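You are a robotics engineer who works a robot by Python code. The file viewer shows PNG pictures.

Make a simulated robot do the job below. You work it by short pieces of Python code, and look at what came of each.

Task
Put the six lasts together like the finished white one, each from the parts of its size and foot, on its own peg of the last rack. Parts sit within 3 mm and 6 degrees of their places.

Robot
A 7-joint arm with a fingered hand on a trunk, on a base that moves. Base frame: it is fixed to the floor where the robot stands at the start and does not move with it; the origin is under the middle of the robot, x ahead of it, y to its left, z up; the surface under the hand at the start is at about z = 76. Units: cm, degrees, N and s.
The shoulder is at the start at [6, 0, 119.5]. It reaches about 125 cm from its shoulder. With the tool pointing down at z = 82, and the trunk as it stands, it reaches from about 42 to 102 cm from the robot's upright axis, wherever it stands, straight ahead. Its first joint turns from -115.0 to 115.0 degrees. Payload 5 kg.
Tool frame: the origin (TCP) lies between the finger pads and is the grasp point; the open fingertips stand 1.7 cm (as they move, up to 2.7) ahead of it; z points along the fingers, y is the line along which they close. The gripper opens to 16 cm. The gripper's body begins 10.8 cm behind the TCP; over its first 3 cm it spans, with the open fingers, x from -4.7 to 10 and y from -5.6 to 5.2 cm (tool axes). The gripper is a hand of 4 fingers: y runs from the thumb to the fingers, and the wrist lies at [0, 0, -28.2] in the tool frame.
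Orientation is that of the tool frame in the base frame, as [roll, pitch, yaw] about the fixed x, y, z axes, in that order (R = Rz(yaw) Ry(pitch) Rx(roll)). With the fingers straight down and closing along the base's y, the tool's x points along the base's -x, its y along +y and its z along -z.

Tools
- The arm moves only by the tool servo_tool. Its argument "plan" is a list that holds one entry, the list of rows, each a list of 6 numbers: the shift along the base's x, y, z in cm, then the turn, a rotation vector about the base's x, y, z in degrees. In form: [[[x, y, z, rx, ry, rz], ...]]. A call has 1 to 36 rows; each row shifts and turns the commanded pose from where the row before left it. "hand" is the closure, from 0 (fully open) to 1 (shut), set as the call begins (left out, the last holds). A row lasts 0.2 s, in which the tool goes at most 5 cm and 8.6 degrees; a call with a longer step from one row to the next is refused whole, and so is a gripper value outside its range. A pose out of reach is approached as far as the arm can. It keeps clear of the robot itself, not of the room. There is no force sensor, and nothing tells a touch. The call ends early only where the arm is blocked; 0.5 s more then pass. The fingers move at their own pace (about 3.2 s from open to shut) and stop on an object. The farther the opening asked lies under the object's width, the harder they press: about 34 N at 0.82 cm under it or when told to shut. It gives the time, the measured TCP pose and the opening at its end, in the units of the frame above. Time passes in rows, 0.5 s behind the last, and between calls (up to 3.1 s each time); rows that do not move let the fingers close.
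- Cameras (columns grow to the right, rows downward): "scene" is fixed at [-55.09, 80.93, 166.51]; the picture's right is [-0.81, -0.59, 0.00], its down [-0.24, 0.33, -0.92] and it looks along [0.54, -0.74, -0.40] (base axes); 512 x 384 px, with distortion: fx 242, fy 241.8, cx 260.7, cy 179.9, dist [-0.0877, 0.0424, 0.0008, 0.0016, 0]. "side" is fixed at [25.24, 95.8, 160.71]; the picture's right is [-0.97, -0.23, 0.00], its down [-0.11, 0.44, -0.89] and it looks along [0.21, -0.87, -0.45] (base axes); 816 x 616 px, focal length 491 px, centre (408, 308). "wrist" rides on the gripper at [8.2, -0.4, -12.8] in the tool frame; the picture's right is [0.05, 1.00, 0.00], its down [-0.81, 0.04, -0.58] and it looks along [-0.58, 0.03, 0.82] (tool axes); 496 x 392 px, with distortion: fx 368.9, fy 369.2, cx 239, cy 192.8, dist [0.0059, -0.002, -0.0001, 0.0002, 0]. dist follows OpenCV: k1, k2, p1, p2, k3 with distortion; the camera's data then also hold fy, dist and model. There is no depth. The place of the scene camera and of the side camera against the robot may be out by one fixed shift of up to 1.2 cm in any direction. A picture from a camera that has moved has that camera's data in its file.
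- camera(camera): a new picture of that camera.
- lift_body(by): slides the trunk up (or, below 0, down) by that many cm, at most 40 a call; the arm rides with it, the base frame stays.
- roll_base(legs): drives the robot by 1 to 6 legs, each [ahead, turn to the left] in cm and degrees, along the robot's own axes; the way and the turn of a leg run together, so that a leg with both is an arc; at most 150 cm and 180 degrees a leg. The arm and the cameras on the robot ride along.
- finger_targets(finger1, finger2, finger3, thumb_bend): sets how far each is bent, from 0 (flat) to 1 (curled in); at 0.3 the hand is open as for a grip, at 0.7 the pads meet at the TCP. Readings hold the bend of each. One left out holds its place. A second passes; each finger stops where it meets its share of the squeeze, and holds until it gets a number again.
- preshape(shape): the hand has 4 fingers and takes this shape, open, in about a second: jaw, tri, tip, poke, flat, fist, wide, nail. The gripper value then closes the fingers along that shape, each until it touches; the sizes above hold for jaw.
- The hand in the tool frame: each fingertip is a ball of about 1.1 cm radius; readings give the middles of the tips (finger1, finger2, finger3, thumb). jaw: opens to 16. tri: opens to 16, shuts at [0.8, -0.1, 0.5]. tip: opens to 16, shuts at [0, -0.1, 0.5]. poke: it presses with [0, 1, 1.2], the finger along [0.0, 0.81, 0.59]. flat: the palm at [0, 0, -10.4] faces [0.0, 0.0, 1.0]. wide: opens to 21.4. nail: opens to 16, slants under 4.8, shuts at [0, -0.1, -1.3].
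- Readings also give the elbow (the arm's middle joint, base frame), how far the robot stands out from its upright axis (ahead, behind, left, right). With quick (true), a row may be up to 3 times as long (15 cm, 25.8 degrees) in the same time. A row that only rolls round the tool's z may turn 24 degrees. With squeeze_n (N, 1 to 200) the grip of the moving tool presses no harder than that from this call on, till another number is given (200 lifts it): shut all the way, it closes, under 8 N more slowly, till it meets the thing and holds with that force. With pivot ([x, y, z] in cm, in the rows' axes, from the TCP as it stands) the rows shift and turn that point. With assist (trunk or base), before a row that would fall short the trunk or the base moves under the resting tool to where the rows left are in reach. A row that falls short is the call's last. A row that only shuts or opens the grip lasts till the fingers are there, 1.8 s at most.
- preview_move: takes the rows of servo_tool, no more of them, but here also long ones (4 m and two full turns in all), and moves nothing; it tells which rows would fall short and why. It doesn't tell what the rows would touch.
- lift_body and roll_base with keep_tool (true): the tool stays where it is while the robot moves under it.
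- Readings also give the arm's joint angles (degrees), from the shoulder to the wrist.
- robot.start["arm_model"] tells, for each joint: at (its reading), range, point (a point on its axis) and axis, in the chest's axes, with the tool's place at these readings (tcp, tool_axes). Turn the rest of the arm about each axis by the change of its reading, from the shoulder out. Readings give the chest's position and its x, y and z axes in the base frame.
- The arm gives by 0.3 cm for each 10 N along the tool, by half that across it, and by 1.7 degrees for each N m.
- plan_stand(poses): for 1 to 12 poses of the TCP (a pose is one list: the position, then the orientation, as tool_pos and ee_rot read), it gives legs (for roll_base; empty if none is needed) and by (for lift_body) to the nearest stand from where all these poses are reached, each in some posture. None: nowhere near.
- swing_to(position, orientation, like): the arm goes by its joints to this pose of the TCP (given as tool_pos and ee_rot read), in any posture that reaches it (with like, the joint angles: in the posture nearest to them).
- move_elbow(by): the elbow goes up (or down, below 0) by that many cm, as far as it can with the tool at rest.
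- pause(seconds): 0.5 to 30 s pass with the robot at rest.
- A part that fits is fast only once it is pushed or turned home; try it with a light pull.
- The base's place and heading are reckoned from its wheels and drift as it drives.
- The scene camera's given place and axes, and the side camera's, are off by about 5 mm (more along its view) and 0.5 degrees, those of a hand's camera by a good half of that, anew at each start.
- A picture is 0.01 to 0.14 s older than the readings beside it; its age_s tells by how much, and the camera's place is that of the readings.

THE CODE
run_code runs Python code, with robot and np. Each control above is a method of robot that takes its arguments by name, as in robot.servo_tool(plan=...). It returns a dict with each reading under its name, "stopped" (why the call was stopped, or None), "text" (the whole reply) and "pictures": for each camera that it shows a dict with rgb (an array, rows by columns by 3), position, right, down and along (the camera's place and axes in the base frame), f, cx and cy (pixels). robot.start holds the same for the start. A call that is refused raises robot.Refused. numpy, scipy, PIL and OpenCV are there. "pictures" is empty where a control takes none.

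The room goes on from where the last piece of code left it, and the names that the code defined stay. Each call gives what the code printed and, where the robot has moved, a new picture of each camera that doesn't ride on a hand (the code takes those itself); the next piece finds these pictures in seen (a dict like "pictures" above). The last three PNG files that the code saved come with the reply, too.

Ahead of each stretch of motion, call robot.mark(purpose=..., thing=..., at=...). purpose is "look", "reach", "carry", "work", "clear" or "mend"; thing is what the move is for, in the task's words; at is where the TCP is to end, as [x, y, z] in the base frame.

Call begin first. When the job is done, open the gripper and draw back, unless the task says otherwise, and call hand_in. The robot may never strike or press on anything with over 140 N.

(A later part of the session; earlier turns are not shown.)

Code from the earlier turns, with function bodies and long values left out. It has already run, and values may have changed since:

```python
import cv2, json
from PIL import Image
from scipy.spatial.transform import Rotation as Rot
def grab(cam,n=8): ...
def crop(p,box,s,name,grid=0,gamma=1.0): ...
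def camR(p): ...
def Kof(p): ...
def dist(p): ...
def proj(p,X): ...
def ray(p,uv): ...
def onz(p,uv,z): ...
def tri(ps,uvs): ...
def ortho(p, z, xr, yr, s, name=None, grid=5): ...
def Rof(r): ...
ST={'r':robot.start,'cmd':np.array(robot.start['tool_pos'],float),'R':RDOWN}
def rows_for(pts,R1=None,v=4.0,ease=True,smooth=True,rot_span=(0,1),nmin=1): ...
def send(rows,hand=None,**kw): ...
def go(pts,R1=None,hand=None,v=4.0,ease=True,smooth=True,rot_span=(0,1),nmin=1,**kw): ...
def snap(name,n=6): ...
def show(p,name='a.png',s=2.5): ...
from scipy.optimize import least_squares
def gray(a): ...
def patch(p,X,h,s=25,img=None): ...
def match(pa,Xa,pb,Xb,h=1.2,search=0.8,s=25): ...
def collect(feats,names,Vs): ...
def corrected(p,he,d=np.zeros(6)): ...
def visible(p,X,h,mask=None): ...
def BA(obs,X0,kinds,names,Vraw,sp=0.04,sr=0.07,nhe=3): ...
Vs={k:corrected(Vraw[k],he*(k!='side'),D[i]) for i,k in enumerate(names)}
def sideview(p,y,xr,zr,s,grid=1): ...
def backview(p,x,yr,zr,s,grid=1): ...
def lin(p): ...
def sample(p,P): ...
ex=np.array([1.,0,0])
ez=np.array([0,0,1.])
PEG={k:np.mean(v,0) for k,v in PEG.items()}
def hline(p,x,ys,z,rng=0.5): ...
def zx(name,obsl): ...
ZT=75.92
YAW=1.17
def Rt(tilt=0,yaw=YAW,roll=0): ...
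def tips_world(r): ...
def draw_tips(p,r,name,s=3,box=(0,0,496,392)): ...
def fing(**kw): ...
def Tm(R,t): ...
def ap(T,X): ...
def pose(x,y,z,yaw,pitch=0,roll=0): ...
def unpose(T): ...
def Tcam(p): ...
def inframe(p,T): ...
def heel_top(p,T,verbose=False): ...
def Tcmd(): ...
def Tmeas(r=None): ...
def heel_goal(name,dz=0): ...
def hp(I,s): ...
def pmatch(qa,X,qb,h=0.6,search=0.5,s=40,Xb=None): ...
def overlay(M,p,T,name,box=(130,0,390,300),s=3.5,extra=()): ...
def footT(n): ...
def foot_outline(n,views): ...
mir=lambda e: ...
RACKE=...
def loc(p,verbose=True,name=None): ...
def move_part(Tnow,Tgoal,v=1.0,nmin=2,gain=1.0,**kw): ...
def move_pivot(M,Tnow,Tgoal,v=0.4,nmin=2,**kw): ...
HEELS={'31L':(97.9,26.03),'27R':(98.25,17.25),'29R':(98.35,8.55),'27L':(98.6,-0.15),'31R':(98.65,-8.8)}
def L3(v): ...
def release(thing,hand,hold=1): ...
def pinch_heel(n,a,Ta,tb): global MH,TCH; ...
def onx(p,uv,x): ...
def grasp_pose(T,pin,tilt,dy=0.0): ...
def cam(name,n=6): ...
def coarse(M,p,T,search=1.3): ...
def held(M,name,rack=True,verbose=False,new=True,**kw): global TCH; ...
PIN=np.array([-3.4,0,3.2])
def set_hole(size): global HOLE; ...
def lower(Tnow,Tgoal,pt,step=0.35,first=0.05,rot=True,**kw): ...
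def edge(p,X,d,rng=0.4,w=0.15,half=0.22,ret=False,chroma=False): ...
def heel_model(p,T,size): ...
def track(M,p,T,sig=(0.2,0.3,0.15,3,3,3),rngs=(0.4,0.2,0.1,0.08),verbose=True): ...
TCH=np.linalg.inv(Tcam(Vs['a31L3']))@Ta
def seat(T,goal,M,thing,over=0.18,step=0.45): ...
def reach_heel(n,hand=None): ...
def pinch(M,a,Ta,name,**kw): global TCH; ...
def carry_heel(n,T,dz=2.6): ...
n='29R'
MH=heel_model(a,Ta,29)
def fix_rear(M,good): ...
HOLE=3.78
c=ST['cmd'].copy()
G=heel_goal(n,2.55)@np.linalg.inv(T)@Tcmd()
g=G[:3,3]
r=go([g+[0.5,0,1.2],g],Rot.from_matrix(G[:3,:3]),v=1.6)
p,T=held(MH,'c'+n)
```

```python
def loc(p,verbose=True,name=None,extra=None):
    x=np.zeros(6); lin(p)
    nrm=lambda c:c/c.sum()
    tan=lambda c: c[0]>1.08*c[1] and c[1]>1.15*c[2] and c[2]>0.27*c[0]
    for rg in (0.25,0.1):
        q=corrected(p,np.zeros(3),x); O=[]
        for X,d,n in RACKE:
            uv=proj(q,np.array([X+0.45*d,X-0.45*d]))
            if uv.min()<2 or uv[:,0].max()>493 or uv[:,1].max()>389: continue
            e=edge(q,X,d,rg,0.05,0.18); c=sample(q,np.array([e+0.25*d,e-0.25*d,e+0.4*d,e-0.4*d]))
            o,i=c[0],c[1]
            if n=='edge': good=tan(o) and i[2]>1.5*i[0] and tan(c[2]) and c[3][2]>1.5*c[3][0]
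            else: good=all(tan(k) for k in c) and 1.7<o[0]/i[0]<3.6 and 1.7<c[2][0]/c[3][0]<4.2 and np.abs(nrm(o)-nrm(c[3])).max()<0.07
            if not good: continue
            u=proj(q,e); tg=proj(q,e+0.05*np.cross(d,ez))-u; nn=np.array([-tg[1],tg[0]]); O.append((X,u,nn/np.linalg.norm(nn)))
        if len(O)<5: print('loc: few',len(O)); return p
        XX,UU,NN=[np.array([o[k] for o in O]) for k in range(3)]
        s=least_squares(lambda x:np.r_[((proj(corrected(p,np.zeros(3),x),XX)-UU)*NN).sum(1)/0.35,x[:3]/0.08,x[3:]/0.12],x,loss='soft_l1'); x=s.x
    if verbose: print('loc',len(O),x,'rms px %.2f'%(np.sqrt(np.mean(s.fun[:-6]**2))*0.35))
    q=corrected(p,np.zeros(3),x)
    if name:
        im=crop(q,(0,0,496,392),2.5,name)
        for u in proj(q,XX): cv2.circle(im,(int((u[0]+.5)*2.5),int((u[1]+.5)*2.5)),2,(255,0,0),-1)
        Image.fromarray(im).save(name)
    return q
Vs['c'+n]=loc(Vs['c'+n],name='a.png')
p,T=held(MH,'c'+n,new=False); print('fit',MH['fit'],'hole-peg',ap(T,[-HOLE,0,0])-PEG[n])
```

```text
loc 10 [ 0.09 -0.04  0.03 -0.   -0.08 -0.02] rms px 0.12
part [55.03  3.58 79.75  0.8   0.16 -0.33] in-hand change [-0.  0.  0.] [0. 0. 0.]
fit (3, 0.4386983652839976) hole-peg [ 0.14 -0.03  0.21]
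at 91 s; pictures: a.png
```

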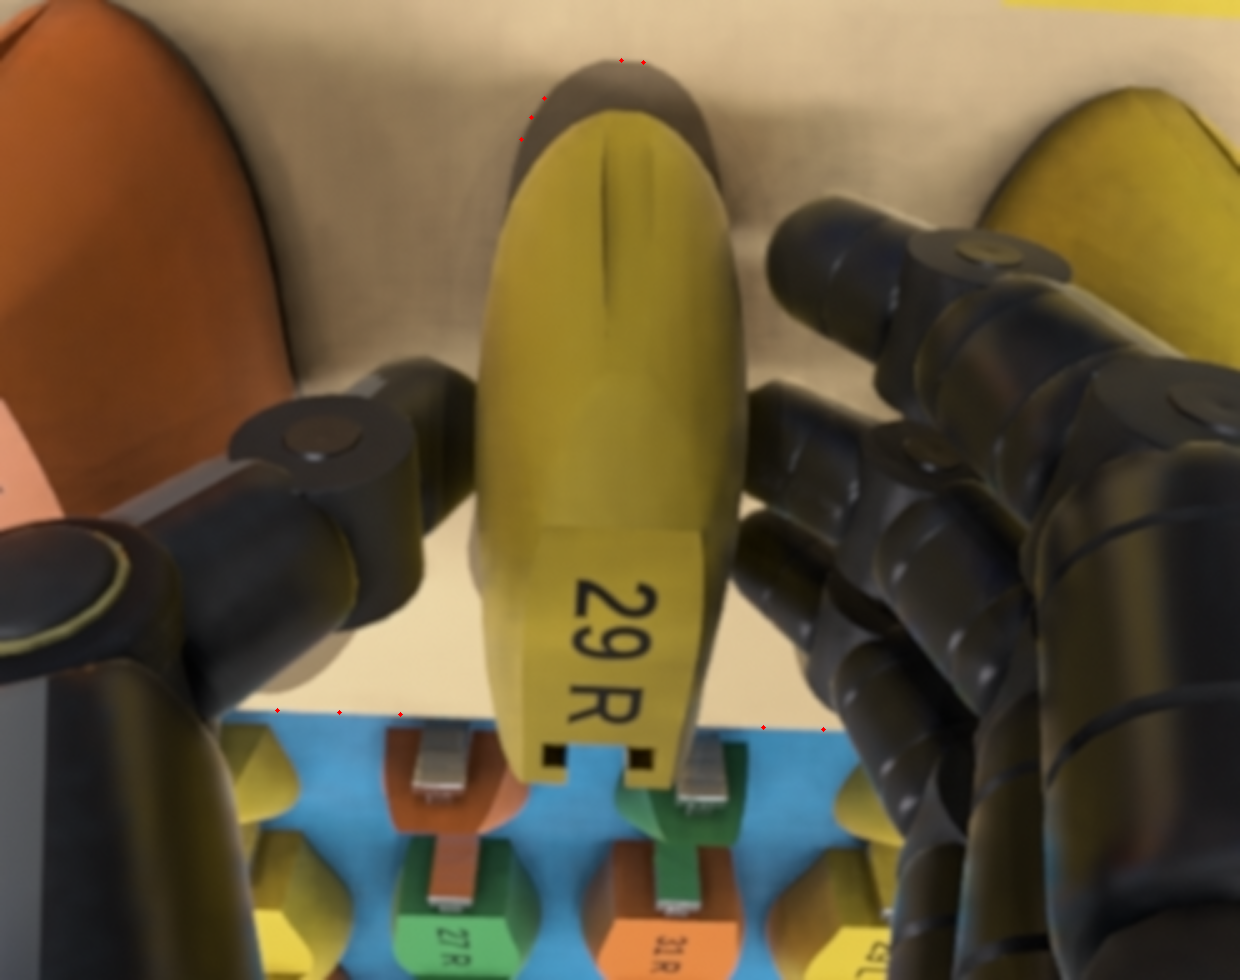

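```python
def insert_heel(n,T):
    r=lower(T,heel_goal(n,1.3),PIN)
    old=TCH.copy(); p,T=held(MH,'d'+n); e=ap(T,[-HOLE,0,0])-PEG[n]; print(MH['fit'],'hole-peg',e)
    assert e[2]<-0.55 and abs(unpose(T)[4])<2.5 and abs(e[0])<0.25
    r=seat(T,heel_goal(n,0),MH,'heel %s %s'%(n[:2],n[2]))
    p,T=held(MH,'e'+n); print(MH['fit'],'hole-peg',ap(T,[-HOLE,0,0])-PEG[n]); print(r['fingertips'])
    return p,T
p,T=insert_heel(n,T)
overlay(MH,p,T,'a.png',box=(0,0,496,392),s=2.5);
```

```text
shift [-0.15  0.01 -1.08] turn [ 0.33 -0.16  0.37]
t 92.5 pos [51.48, 3.46, 82.38] err [ 0.09 -0.25  0.13] rerr [0.   0.15 0.11] w 5.71 bend [0.56, 0.6, 0.56, 0.61]  
loc 13 [-0.04 -0.02  0.09  0.03  0.03 -0.01] rms px 0.39
part [54.91  3.7  78.88  1.26  0.1  -0.16] in-hand change [ 0.01 -0.03 -0.01] [-0.01  0.03 -0.41]
(3, 0.833970666358286) hole-peg [ 0.02  0.06 -0.67]
shift [-0.02 -0.07 -1.68] turn [0. 0. 0.]
t 93.8 pos [51.57, 3.56, 80.74] err [ 0.2  -0.08  0.17] rerr [0.01 0.05 0.21] w 5.7 bend [0.56, 0.6, 0.56, 0.61]  
loc 16 [-0.04 -0.01  0.01  0.02  0.11 -0.02] rms px 0.14
part [55.06  3.7  77.32  1.3   0.24 -0.23] in-hand change [ 0.06  0.01 -0.  ] [ 0.05  0.15 -0.1 ]
(3, 0.43603950429257154) hole-peg [ 0.17  0.06 -2.22]
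[[2.97, 3.46, 1.09], [0.0, 3.03, 0.55], [-3.02, 3.68, 1.19], [-0.01, -2.91, 0.25]]
at 94 s; pictures: scene, side, a.png
```

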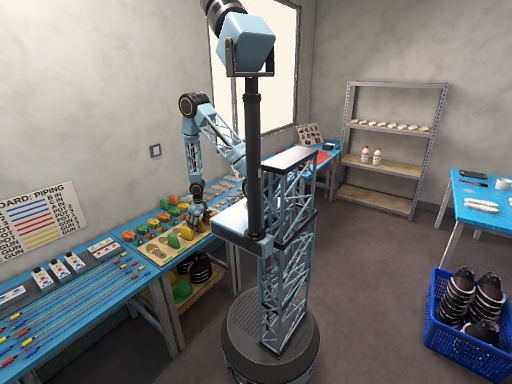

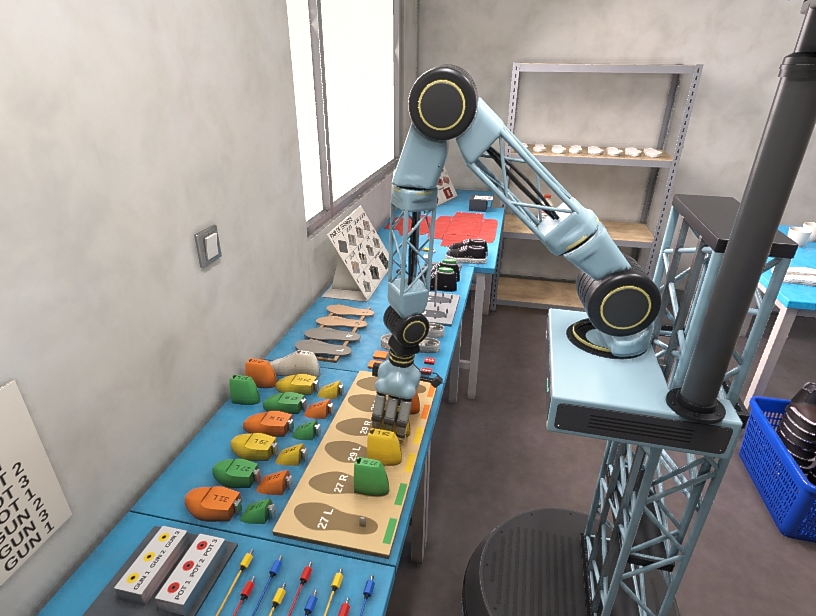

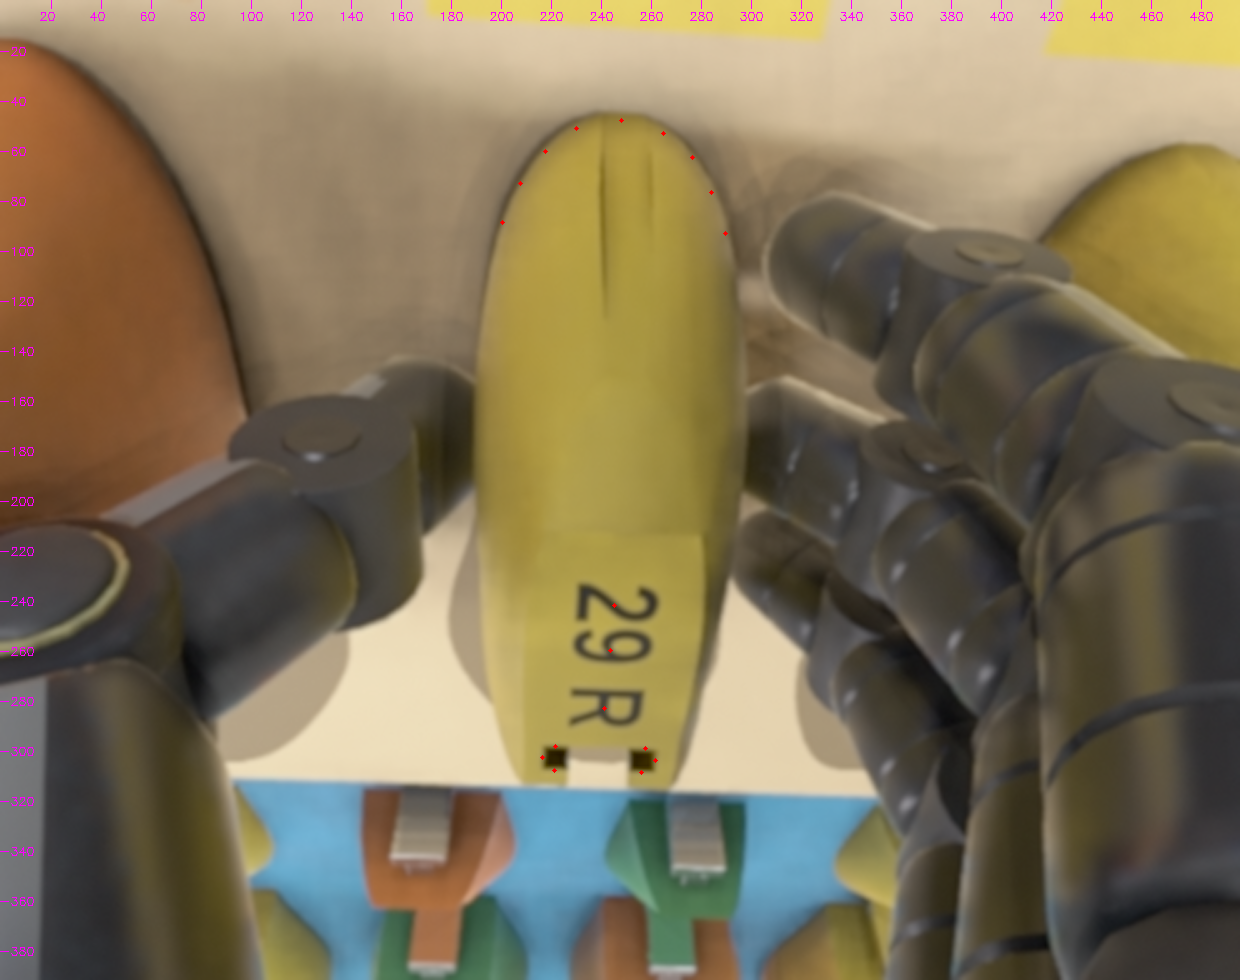

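```python
robot.mark(purpose='clear',thing='heel 29 R',at=L3(ST['cmd']+[3,0,7.5]))
r=fing(finger1=0.55,finger2=0.53,finger3=0.55,thumb_bend=0.54)
cam('rel'+n)
assert r['fingertips'][1][1]>3.5 and r['fingertips'][3][1]<-3.6
c=ST['cmd'].copy()
r=go([c+[0.2,0,4.5],c+[3,0,7.5]],v=3); print(r['fingertips'])
def reach_heel(n,hand=None,high=False):
    x,y=HEELS[n]; T0=pose(x-0.15,y,ZT,YAW); g,R=grasp_pose(T0,PIN,6,0.2); g=g+[-0.1,0,0]; c=ST['cmd'].copy()
    robot.mark(purpose='reach',thing='heel %s %s'%(n[:2],n[2]),at=L3(g))
    r=go(([] if high else [c+[0.3,0,4],c+[4,0,7.5]])+[g+[-7,0,8.3],g+[-0.4,0,5],g],R,hand=hand,v=3.8,rot_span=(0.1,0.8)); print(r['shape'],r['fingertips'])
    a=cam('a'+n); T=heel_top(a,T0); print('heel',unpose(T),'in tool',ap(np.linalg.inv(Tmeas()),ap(T,PIN)))
    return a,T
n='27L'
a,Ta=reach_heel(n,hand=0.6,high=True)
MH=heel_model(a,Ta,27); set_hole(27)
overlay(MH,a,Ta,'a.png',box=(0,0,496,392),s=2.5);
```

```text
t 94.9 pos [51.46, 3.65, 80.58] rot [179.4, 6.2, -178.3] w 7.53 bend [0.55, 0.53, 0.55, 0.54] tips [[3.01, 4.0, 0.6], [-0.02, 4.49, 0.56], [-2.99, 4.05, 0.54], [0.02, -4.46, 0.4]] 
t 96.1 pos [54.54, 3.48, 88.09] err [ 0.17 -0.16  0.02] rerr [0.   0.15 0.11] w 7.52 bend [0.55, 0.53, 0.55, 0.54]  
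[[3.01, 4.0, 0.6], [-0.02, 4.49, 0.56], [-2.99, 4.05, 0.54], [0.02, -4.46, 0.4]]
t 99.5 pos [95.06, -0.14, 79.68] err [ 0.18 -0.12 -0.04] rerr [0.1  0.1  0.14] w 6.46 bend [0.01, 0.54, 0.02, 0.54]  
tip [[3.03, 12.42, -1.37], [-0.07, 4.17, 0.6], [-2.98, 12.42, -1.38], [0.02, -4.46, 0.4]]
heel [98.49 -0.32 75.92  1.17  0.    0.  ] in tool [ 0.04 -0.25  0.56]
HOLE by rear 3.96 by front 3.90
at 100 s; pictures: scene, side, a.png
```

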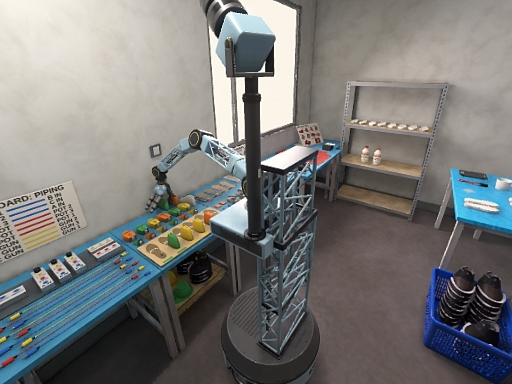

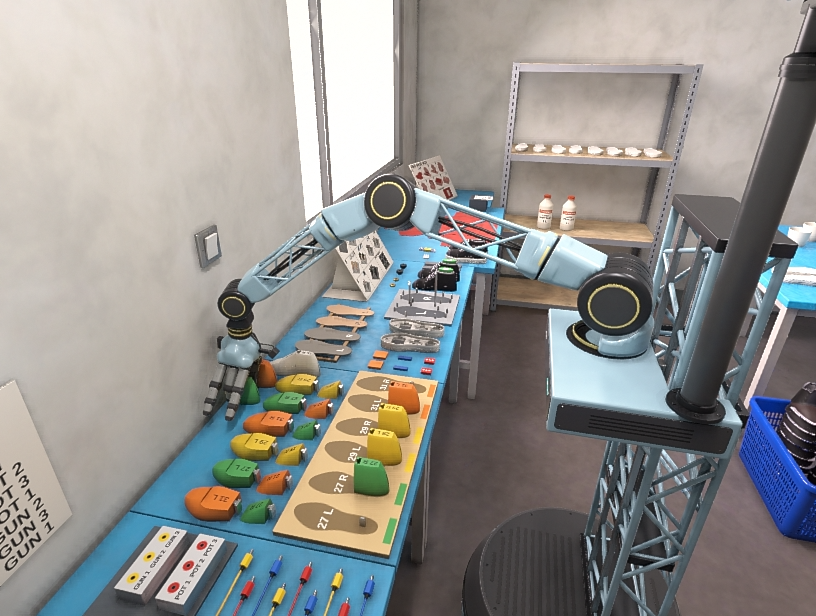

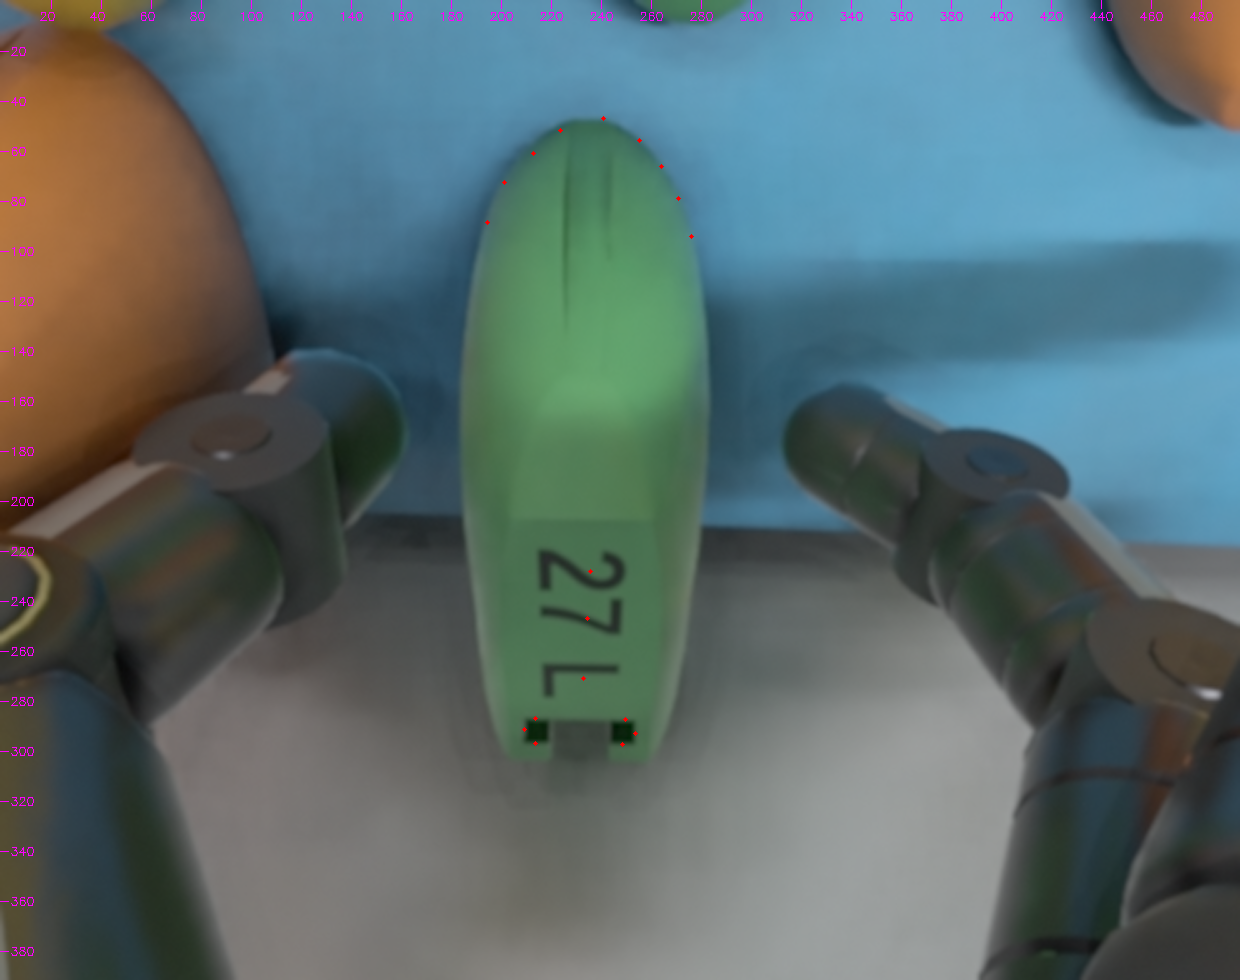

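```python
def heel_fit(a,T,size,pairs=(0,1,2)):
    for it in range(3):
        M=heel_model(a,T,size); E=np.array([e[0] for e in M['edges'][6:]]); N=np.array([e[1] for e in M['edges'][6:]])
        yc=np.mean([((E[i]*[1,-1,1]-E[8-i])@N[8-i])/N[8-i][1]*-0.5 for i in pairs]); xm=-np.mean([E[i][0] for i in pairs])-0.8
        T=T@pose(-0.8,0,0,-np.degrees(yc/xm))@pose(0.8,0,0,0); T=heel_top(a,T)
    M=heel_model(a,T,size); print('heel',unpose(T),np.array([e[0][:2] for e in M['edges'][6:]]).T)
    return M,T
MH,Ta=heel_fit(a,Ta,27); set_hole(27)
p,T=pinch(MH,a,Ta,'b'+n)
assert 3.3<ST['r']['grip_width']<3.9
p,T=carry_heel(n,T)
overlay(MH,p,T,'a.png',box=(0,0,496,392),s=2.5);
```

```text
heel [98.48 -0.29 75.92  3.14  0.    0.  ] [[-5.46 -6.16 -6.71 -7.04 -7.36 -7.09 -6.72 -6.16 -5.46]
 [-1.77 -1.47 -1.08 -0.61  0.    0.64  1.09  1.46  1.75]]
HOLE by rear 3.97 by front 3.90
t 101.6 pos [95.06, -0.19, 79.64] err [ 0.18 -0.17 -0.08] rerr [0.1  0.1  0.14] w 3.59 bend [0.16, 0.62, 0.16, 0.61]  
[[2.97, 10.91, -0.33], [-0.09, 2.72, 0.57], [-2.94, 10.78, -0.29], [-0.07, -2.97, 0.38]]
part [98.24 -0.17 75.93  3.19  0.11 -0.34] in-hand change [-0.01  0.18  0.1 ] [-0.06  0.11 -0.38]
t 106.2 pos [51.23, 32.55, 83.71] err [ 0.07  0.15 -0.05] rerr [0.16 0.2  0.5 ] w 3.59 bend [0.27, 0.62, 0.27, 0.61]  
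[[2.97, 9.47, 0.38], [-0.09, 2.72, 0.57], [-3.02, 9.38, 0.35], [-0.07, -2.97, 0.38]]
loc 7 [-0.03 -0.02 -0.04  0.    0.07 -0.02] rms px 0.06
part [54.47 32.47 80.05  1.43  0.16 -0.  ] in-hand change [-0.04  0.02  0.03] [ 0.05  0.03 -0.05]
fit (3, 0.33599702825517763) hole-peg [-0.05  0.3   0.51]
at 106 s; pictures: scene, side, a.png
```

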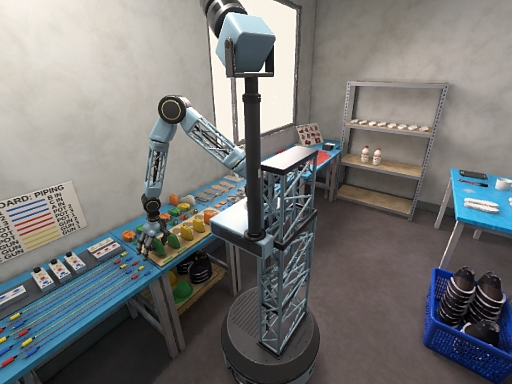

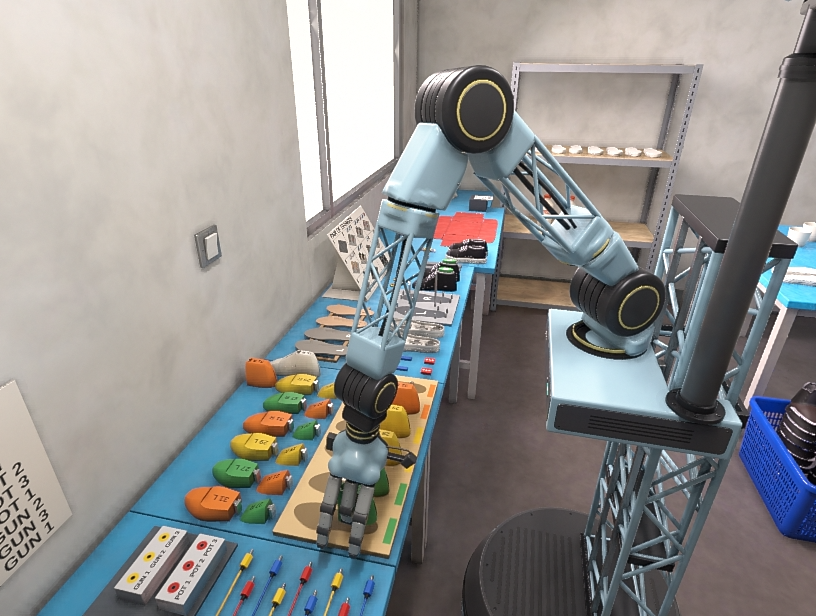

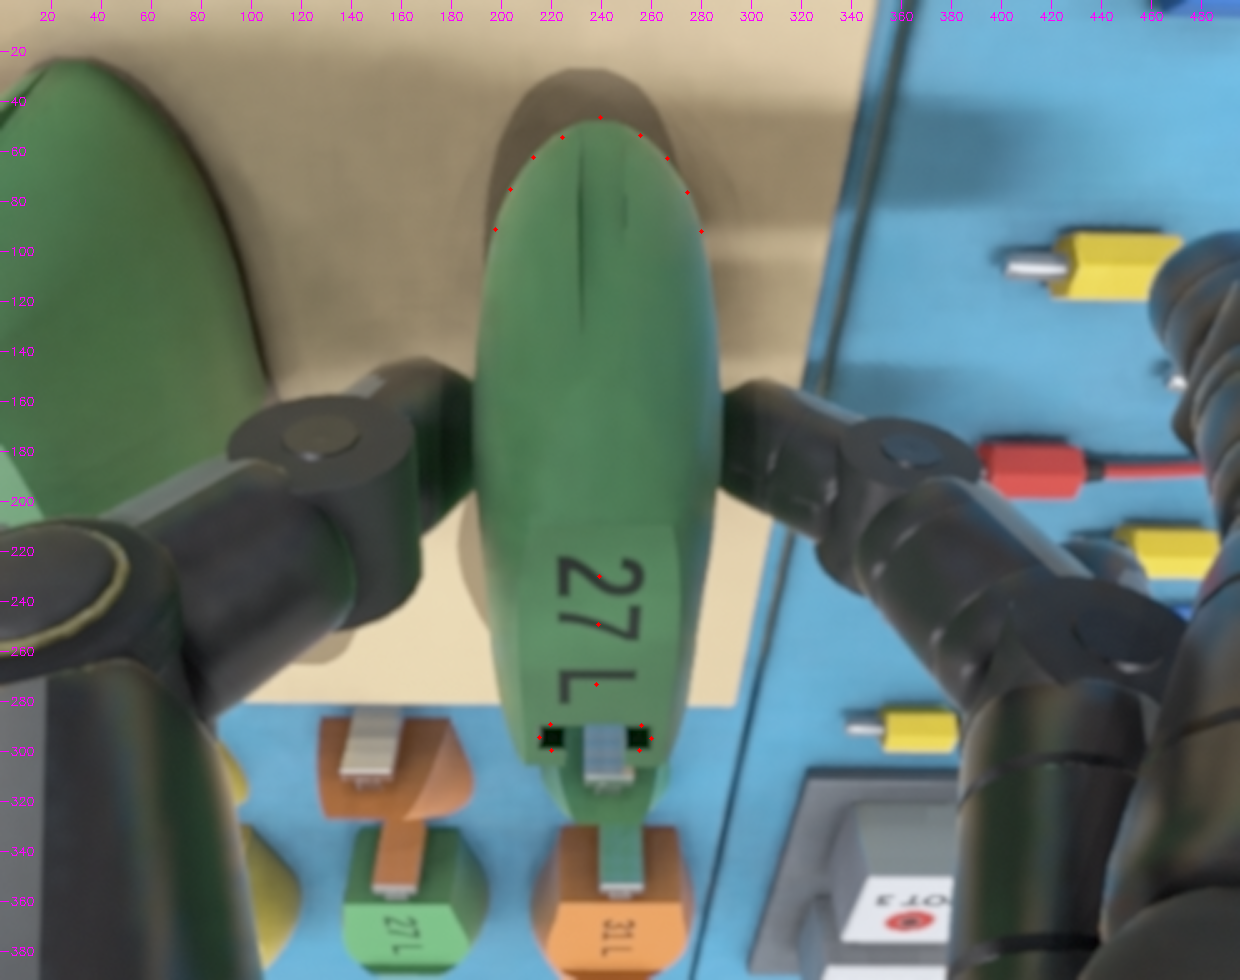

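```python
import inspect
def loc(p,verbose=True,name=None):
    x=np.zeros(6); lin(p)
    nrm=lambda c:c/c.sum()
    tan=lambda c: c[0]>1.08*c[1] and c[1]>1.1*c[2] and c[2]>0.25*c[0]
    for rg in (0.25,0.1):
        q=corrected(p,np.zeros(3),x); O=[]
        for X,d,n in RACKE:
            uv=proj(q,np.array([X+0.4*d,X-0.4*d]))
            if uv.min()<2 or uv[:,0].max()>493 or uv[:,1].max()>389: continue
            e=edge(q,X,d,rg,0.05,0.16); c=sample(q,np.array([e+0.16*d,e-0.16*d,e+0.28*d,e-0.28*d]))
            o,i=c[0],c[1]
            if n=='edge': good=tan(c[2]) and c[3][2]>1.5*c[3][0]
            else: good=all(tan(k) for k in c) and 1.6<o[0]/i[0]<3.8 and 1.7<c[2][0]/c[3][0]<4.6 and np.abs(nrm(o)-nrm(c[3])).max()<0.07
            if not good: continue
            u=proj(q,e); tg=proj(q,e+0.05*np.cross(d,ez))-u; nn=np.array([-tg[1],tg[0]]); O.append((X,u,nn/np.linalg.norm(nn)))
        if len(O)<5: print('loc: few',len(O)); return p
        XX,UU,NN=[np.array([o[k] for o in O]) for k in range(3)]
        s=least_squares(lambda x:np.r_[((proj(corrected(p,np.zeros(3),x),XX)-UU)*NN).sum(1)/0.35,x[:3]/0.08,x[3:]/0.12],x,loss='soft_l1'); x=s.x
    if verbose: print('loc',len(O),x,'rms px %.2f'%(np.sqrt(np.mean(s.fun[:-6]**2))*0.35))
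    q=corrected(p,np.zeros(3),x)
    if name:
        im=crop(q,(0,0,496,392),2.5,name)
        for u in proj(q,XX): cv2.circle(im,(int((u[0]+.5)*2.5),int((u[1]+.5)*2.5)),2,(255,0,0),-1)
        Image.fromarray(im).save(name)
    return q
Vs['c'+n]=loc(Vs['c'+n])
p,T=held(MH,'c'+n,new=False); print('fit',MH['fit'],'hole-peg',ap(T,[-HOLE,0,0])-PEG[n])
p,T=insert_heel(n,T)
overlay(MH,p,T,'a.png',box=(0,0,496,392),s=2.5);
```

```text
loc 13 [ 0.04 -0.04 -0.03 -0.01  0.01  0.08] rms px 0.09
part [54.51 32.45 80.02  1.51  0.18 -0.01] in-hand change [-0. -0.  0.] [ 0. -0.  0.]
fit (3, 0.33631759686029417) hole-peg [-0.01  0.27  0.48]
shift [-0.   -0.27 -1.35] turn [ 0.01 -0.18 -0.34]
t 107.6 pos [51.12, 32.13, 82.53] err [-0.04  0.    0.11] rerr [ 0.43 -0.13  0.18] w 3.63 bend [0.27, 0.62, 0.27, 0.61]  
loc 9 [-0.03  0.03 -0.08  0.06  0.09  0.01] rms px 0.08
part [54.52 32.13 78.83  0.89 -1.01  0.19] in-hand change [ 0.02  0.01 -0.01] [-0.02 -0.85 -0.09]
(3, 0.3433233299457559) hole-peg [ 0.   -0.01 -0.79]
shift [ 0.05  0.03 -1.57] turn [0. 0. 0.]
t 108.7 pos [51.23, 32.17, 80.9] err [0.02 0.02 0.05] rerr [ 0.44 -0.03  0.18] w 3.63 bend [0.27, 0.62, 0.27, 0.61]  
loc 14 [ 0.01  0.02  0.01  0.12 -0.02 -0.  ] rms px 0.10
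part [54.59 32.1  77.31  0.72  0.03 -0.  ] in-hand change [ 0.04  0.   -0.01] [-0.2   0.99 -0.21]
(3, 0.2343621519381145) hole-peg [ 0.07 -0.02 -2.24]
[[2.97, 9.47, 0.38], [-0.09, 2.72, 0.57], [-3.02, 9.38, 0.35], [-0.02, -2.9, 0.3]]
at 109 s; pictures: scene, side, a.png
```

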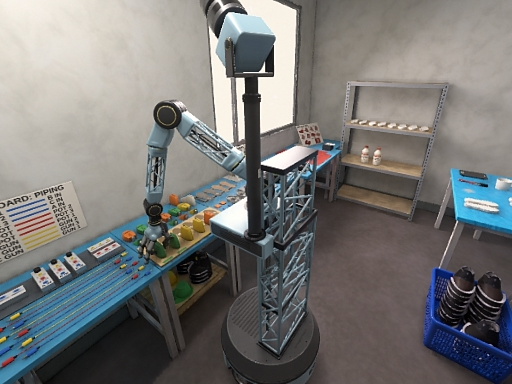

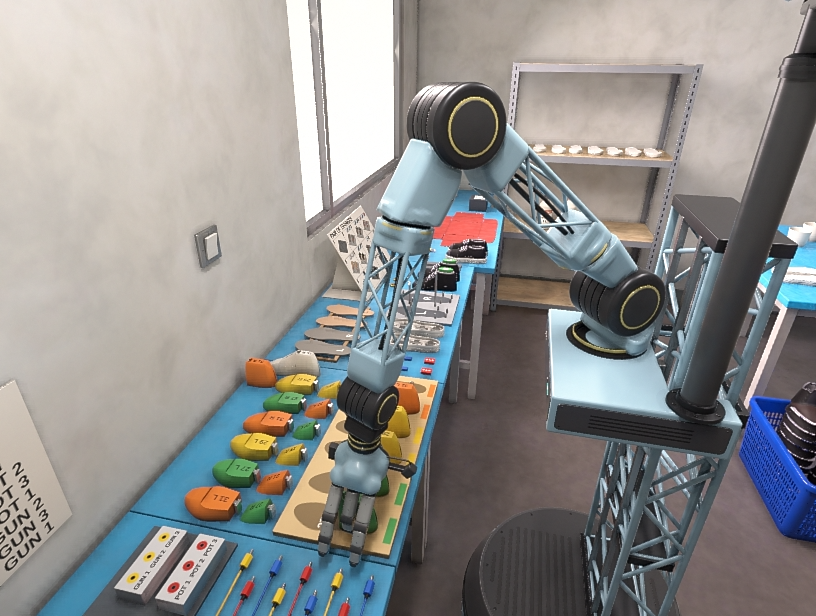

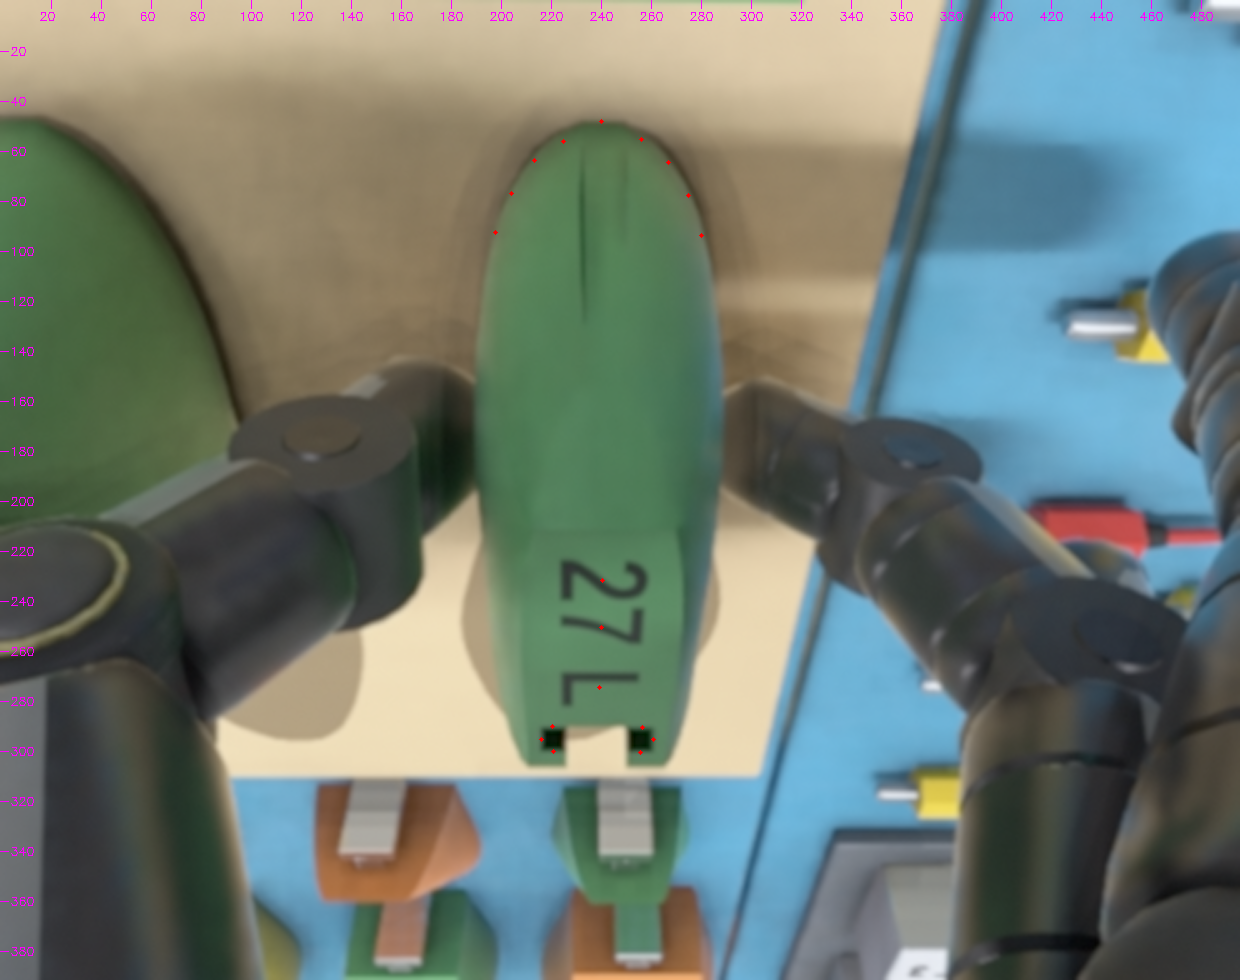

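```python
release('heel 27 L',0.6); cam('rel'+n)
n='31R'; HEELS[n]=(98.7,-8.9)
a,Ta=reach_heel(n)
MH=heel_model(a,Ta,31)
overlay(MH,a,Ta,'a.png',box=(0,0,496,392),s=2.5);
```

```text
t 110.4 pos [51.36, 32.17, 80.85] err [0.15 0.02 0.  ] rerr [0.44 0.07 0.18] w 6.32 bend [0.02, 0.54, 0.02, 0.54]  
t 115.3 pos [95.32, -8.73, 79.36] err [ 0.34  0.04 -0.36] rerr [-0.1  -0.    0.22] w 6.33 bend [0.02, 0.54, 0.02, 0.54]  
tip [[2.97, 12.24, -1.31], [0.04, 4.17, 0.69], [-3.02, 12.39, -1.46], [0.0, -4.39, 0.45]]
heel [98.28 -9.04 75.92  1.17  0.    0.  ] in tool [ 0.47 -0.37  0.19]
at 115 s; pictures: scene, side, a.png
```

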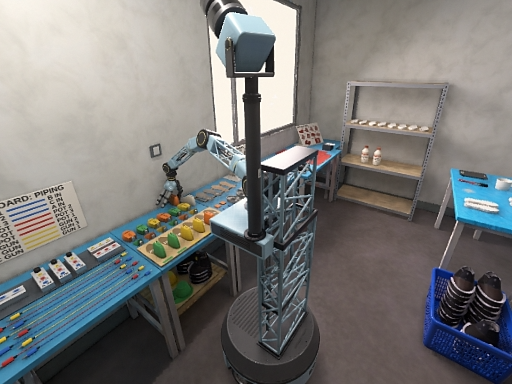

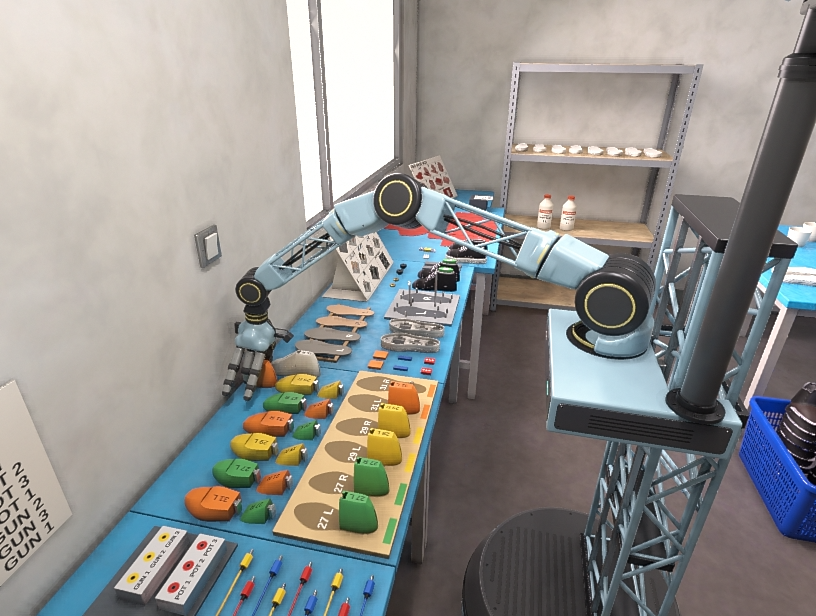

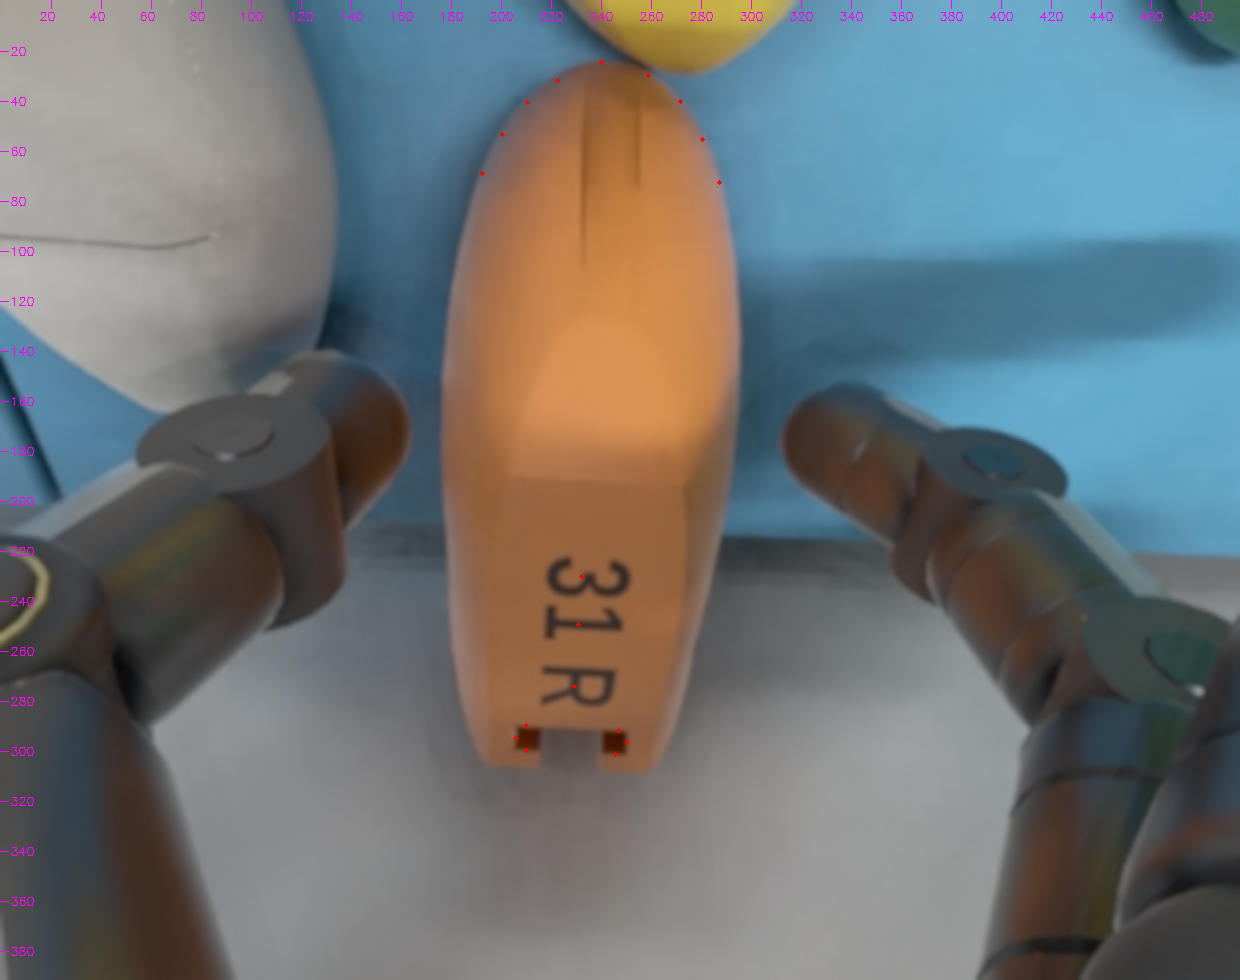

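```python
for it in range(2):
    MH,Ta=heel_fit(a,Ta,31); rear=-MH['edges'][10][0][0]; dz=(8.16-rear)/1.05; print(rear,dz)
    a=corrected(a,np.zeros(3),np.array([0,0,dz,0,0,0])); Ta=heel_top(a,Ta@pose(dz*1.4,0,0,0))
MH,Ta=heel_fit(a,Ta,31); set_hole(31)
pt=ap(np.linalg.inv(Tcam(a)),ap(Ta,PIN+[-0.15,0,0])); p31=ap(np.linalg.inv(Tcam(Vs['a31L3'])),ap(pose(59.9,-6.57,77.38,-4.03),PIN+[-0.15,0,0]))
d=Tcam(a)[:3,:3]@(pt-p31); print('against the 31 L grip',d)
TCH=np.linalg.inv(Tcam(a))@Ta
d=np.array([np.clip(d[0],-0.4,0.4),np.clip(d[1],-0.3,0.3),0])
r=send([[*d,0,0,0],[0]*6],hand=1.0); print(r['fingertips'])
TCH=np.linalg.inv(Tcam(a))@Tm(np.eye(3),-d)@Ta
p,T=held(MH,'b'+n,rack=False)
fing(finger1=0.58,finger3=0.58); fing(finger1=0.58,finger3=0.58)
p,T=held(MH,'b2'+n,rack=False)
overlay(MH,p,T,'a.png',box=(0,0,496,392),s=2.5);
```

```text
heel [98.28 -9.06 75.92 -0.14  0.    0.  ] [[-6.31 -6.98 -7.5  -7.85 -8.07 -7.88 -7.51 -6.98 -6.31]
 [-1.92 -1.58 -1.16 -0.68  0.    0.7   1.17  1.58  1.91]]
8.073832552729064 0.0820642354961299
heel [98.41 -9.05 75.92 -0.12  0.    0.  ] [[-6.32 -7.01 -7.55 -7.93 -8.18 -7.96 -7.56 -7.01 -6.32]
 [-1.97 -1.63 -1.21 -0.72  0.    0.74  1.22  1.63  1.96]]
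8.177812446355187 -0.01696423462398738
heel [98.38 -9.06 75.92 -0.13  0.    0.  ] [[-6.32 -7.   -7.54 -7.92 -8.16 -7.95 -7.55 -7.   -6.32]
 [-1.96 -1.62 -1.2  -0.72  0.    0.73  1.21  1.62  1.95]]
HOLE by rear 3.65 by front 3.68
against the 31 L grip [-0.19 -0.24  0.22]
t 116.2 pos [95.12, -8.86, 79.64] err [ 0.33  0.15 -0.08] rerr [-0.1  -0.    0.22] w 4.69 bend [0.03, 0.58, 0.02, 0.58]  
[[2.94, 12.14, -1.22], [0.01, 3.36, 0.7], [-3.02, 12.39, -1.46], [0.05, -3.7, 0.4]]
part [98.38 -9.04 75.96 -0.31 -0.17 -0.08] in-hand change [-0.02 -0.11 -0.11] [-0.3   0.07 -0.04]
t 117.6 pos [95.12, -8.85, 79.63] rot [-179.9, 6.0, -178.6] w 11.02 bend [0.31, 0.59, 0.36, 0.58] tips [[2.97, 8.58, 1.03], [0.01, 3.12, 0.54], [-2.96, 7.68, 1.02], [-0.01, -3.58, 0.39]] 
t 118.9 pos [95.12, -8.85, 79.64] rot [-179.9, 6.0, -178.6] w 9.53 bend [0.4, 0.59, 0.5, 0.58] tips [[2.96, 6.91, 1.31], [0.01, 3.12, 0.54], [-2.97, 4.88, 1.05], [-0.01, -3.58, 0.39]] 
part [98.38 -9.08 75.95 -0.28 -0.16 -0.11] in-hand change [ 0.   -0.02  0.  ] [ 0.04  0.01 -0.01]
at 119 s; pictures: scene, side, a.png
```

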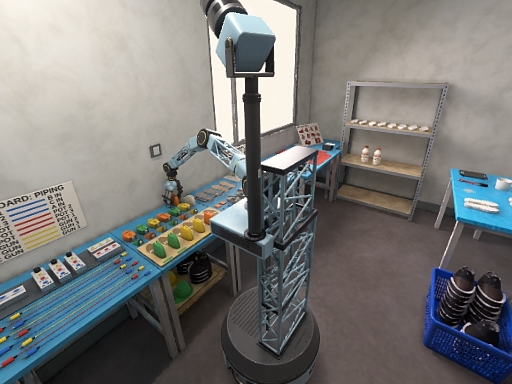

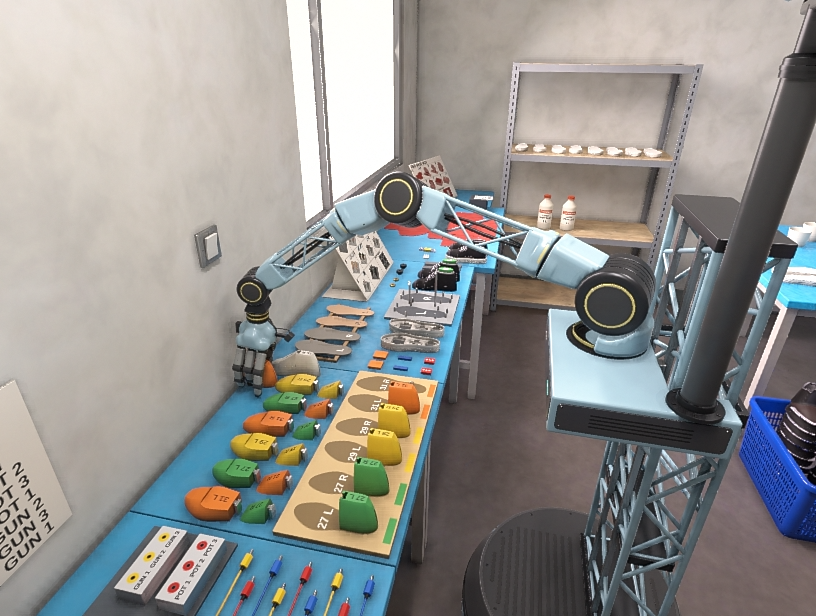

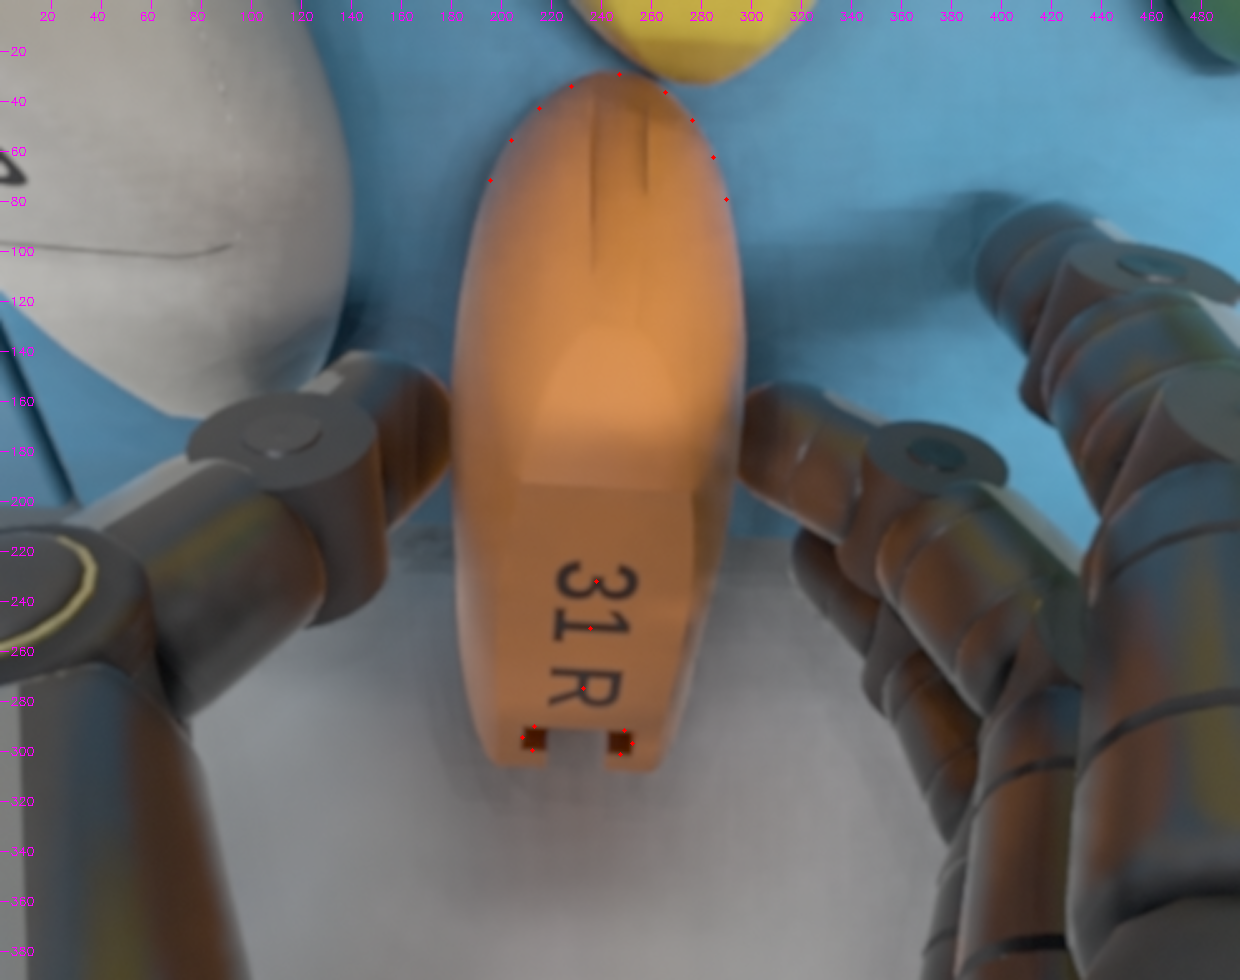

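```python
r=send([[0]*6],hand=1.0); print(r['fingertips'])
def gap(r=None):
    f=(r or ST['r'])['fingertips']; return f[1][1]-f[3][1]-2.2
print(gap()); assert gap()<4.25
def tuck(limit=5.3,b=0.58):
    for i in range(3):
        f=ST['r']['fingertips']
        if max(f[0][1],f[2][1])<limit: break
        fing(finger1=b,finger3=b)
tuck(); print(gap())
p,T=held(MH,'b3'+n,rack=False)
```

```text
t 119.6 pos [95.12, -8.85, 79.62] err [ 0.33  0.16 -0.1 ] rerr [-0.1  -0.    0.22] w 4.14 bend [0.06, 0.6, 0.07, 0.59]  
[[3.05, 11.96, -1.08], [0.01, 3.06, 0.56], [-3.07, 11.9, -1.08], [0.06, -3.42, 0.47]]
4.28
Traceback (most recent call last):
  File "code66", line 5, in <module>
    print(gap()); assert gap()<4.25
                         ^^^^^^^^^^
AssertionError
at 120 s; pictures: scene, side
```

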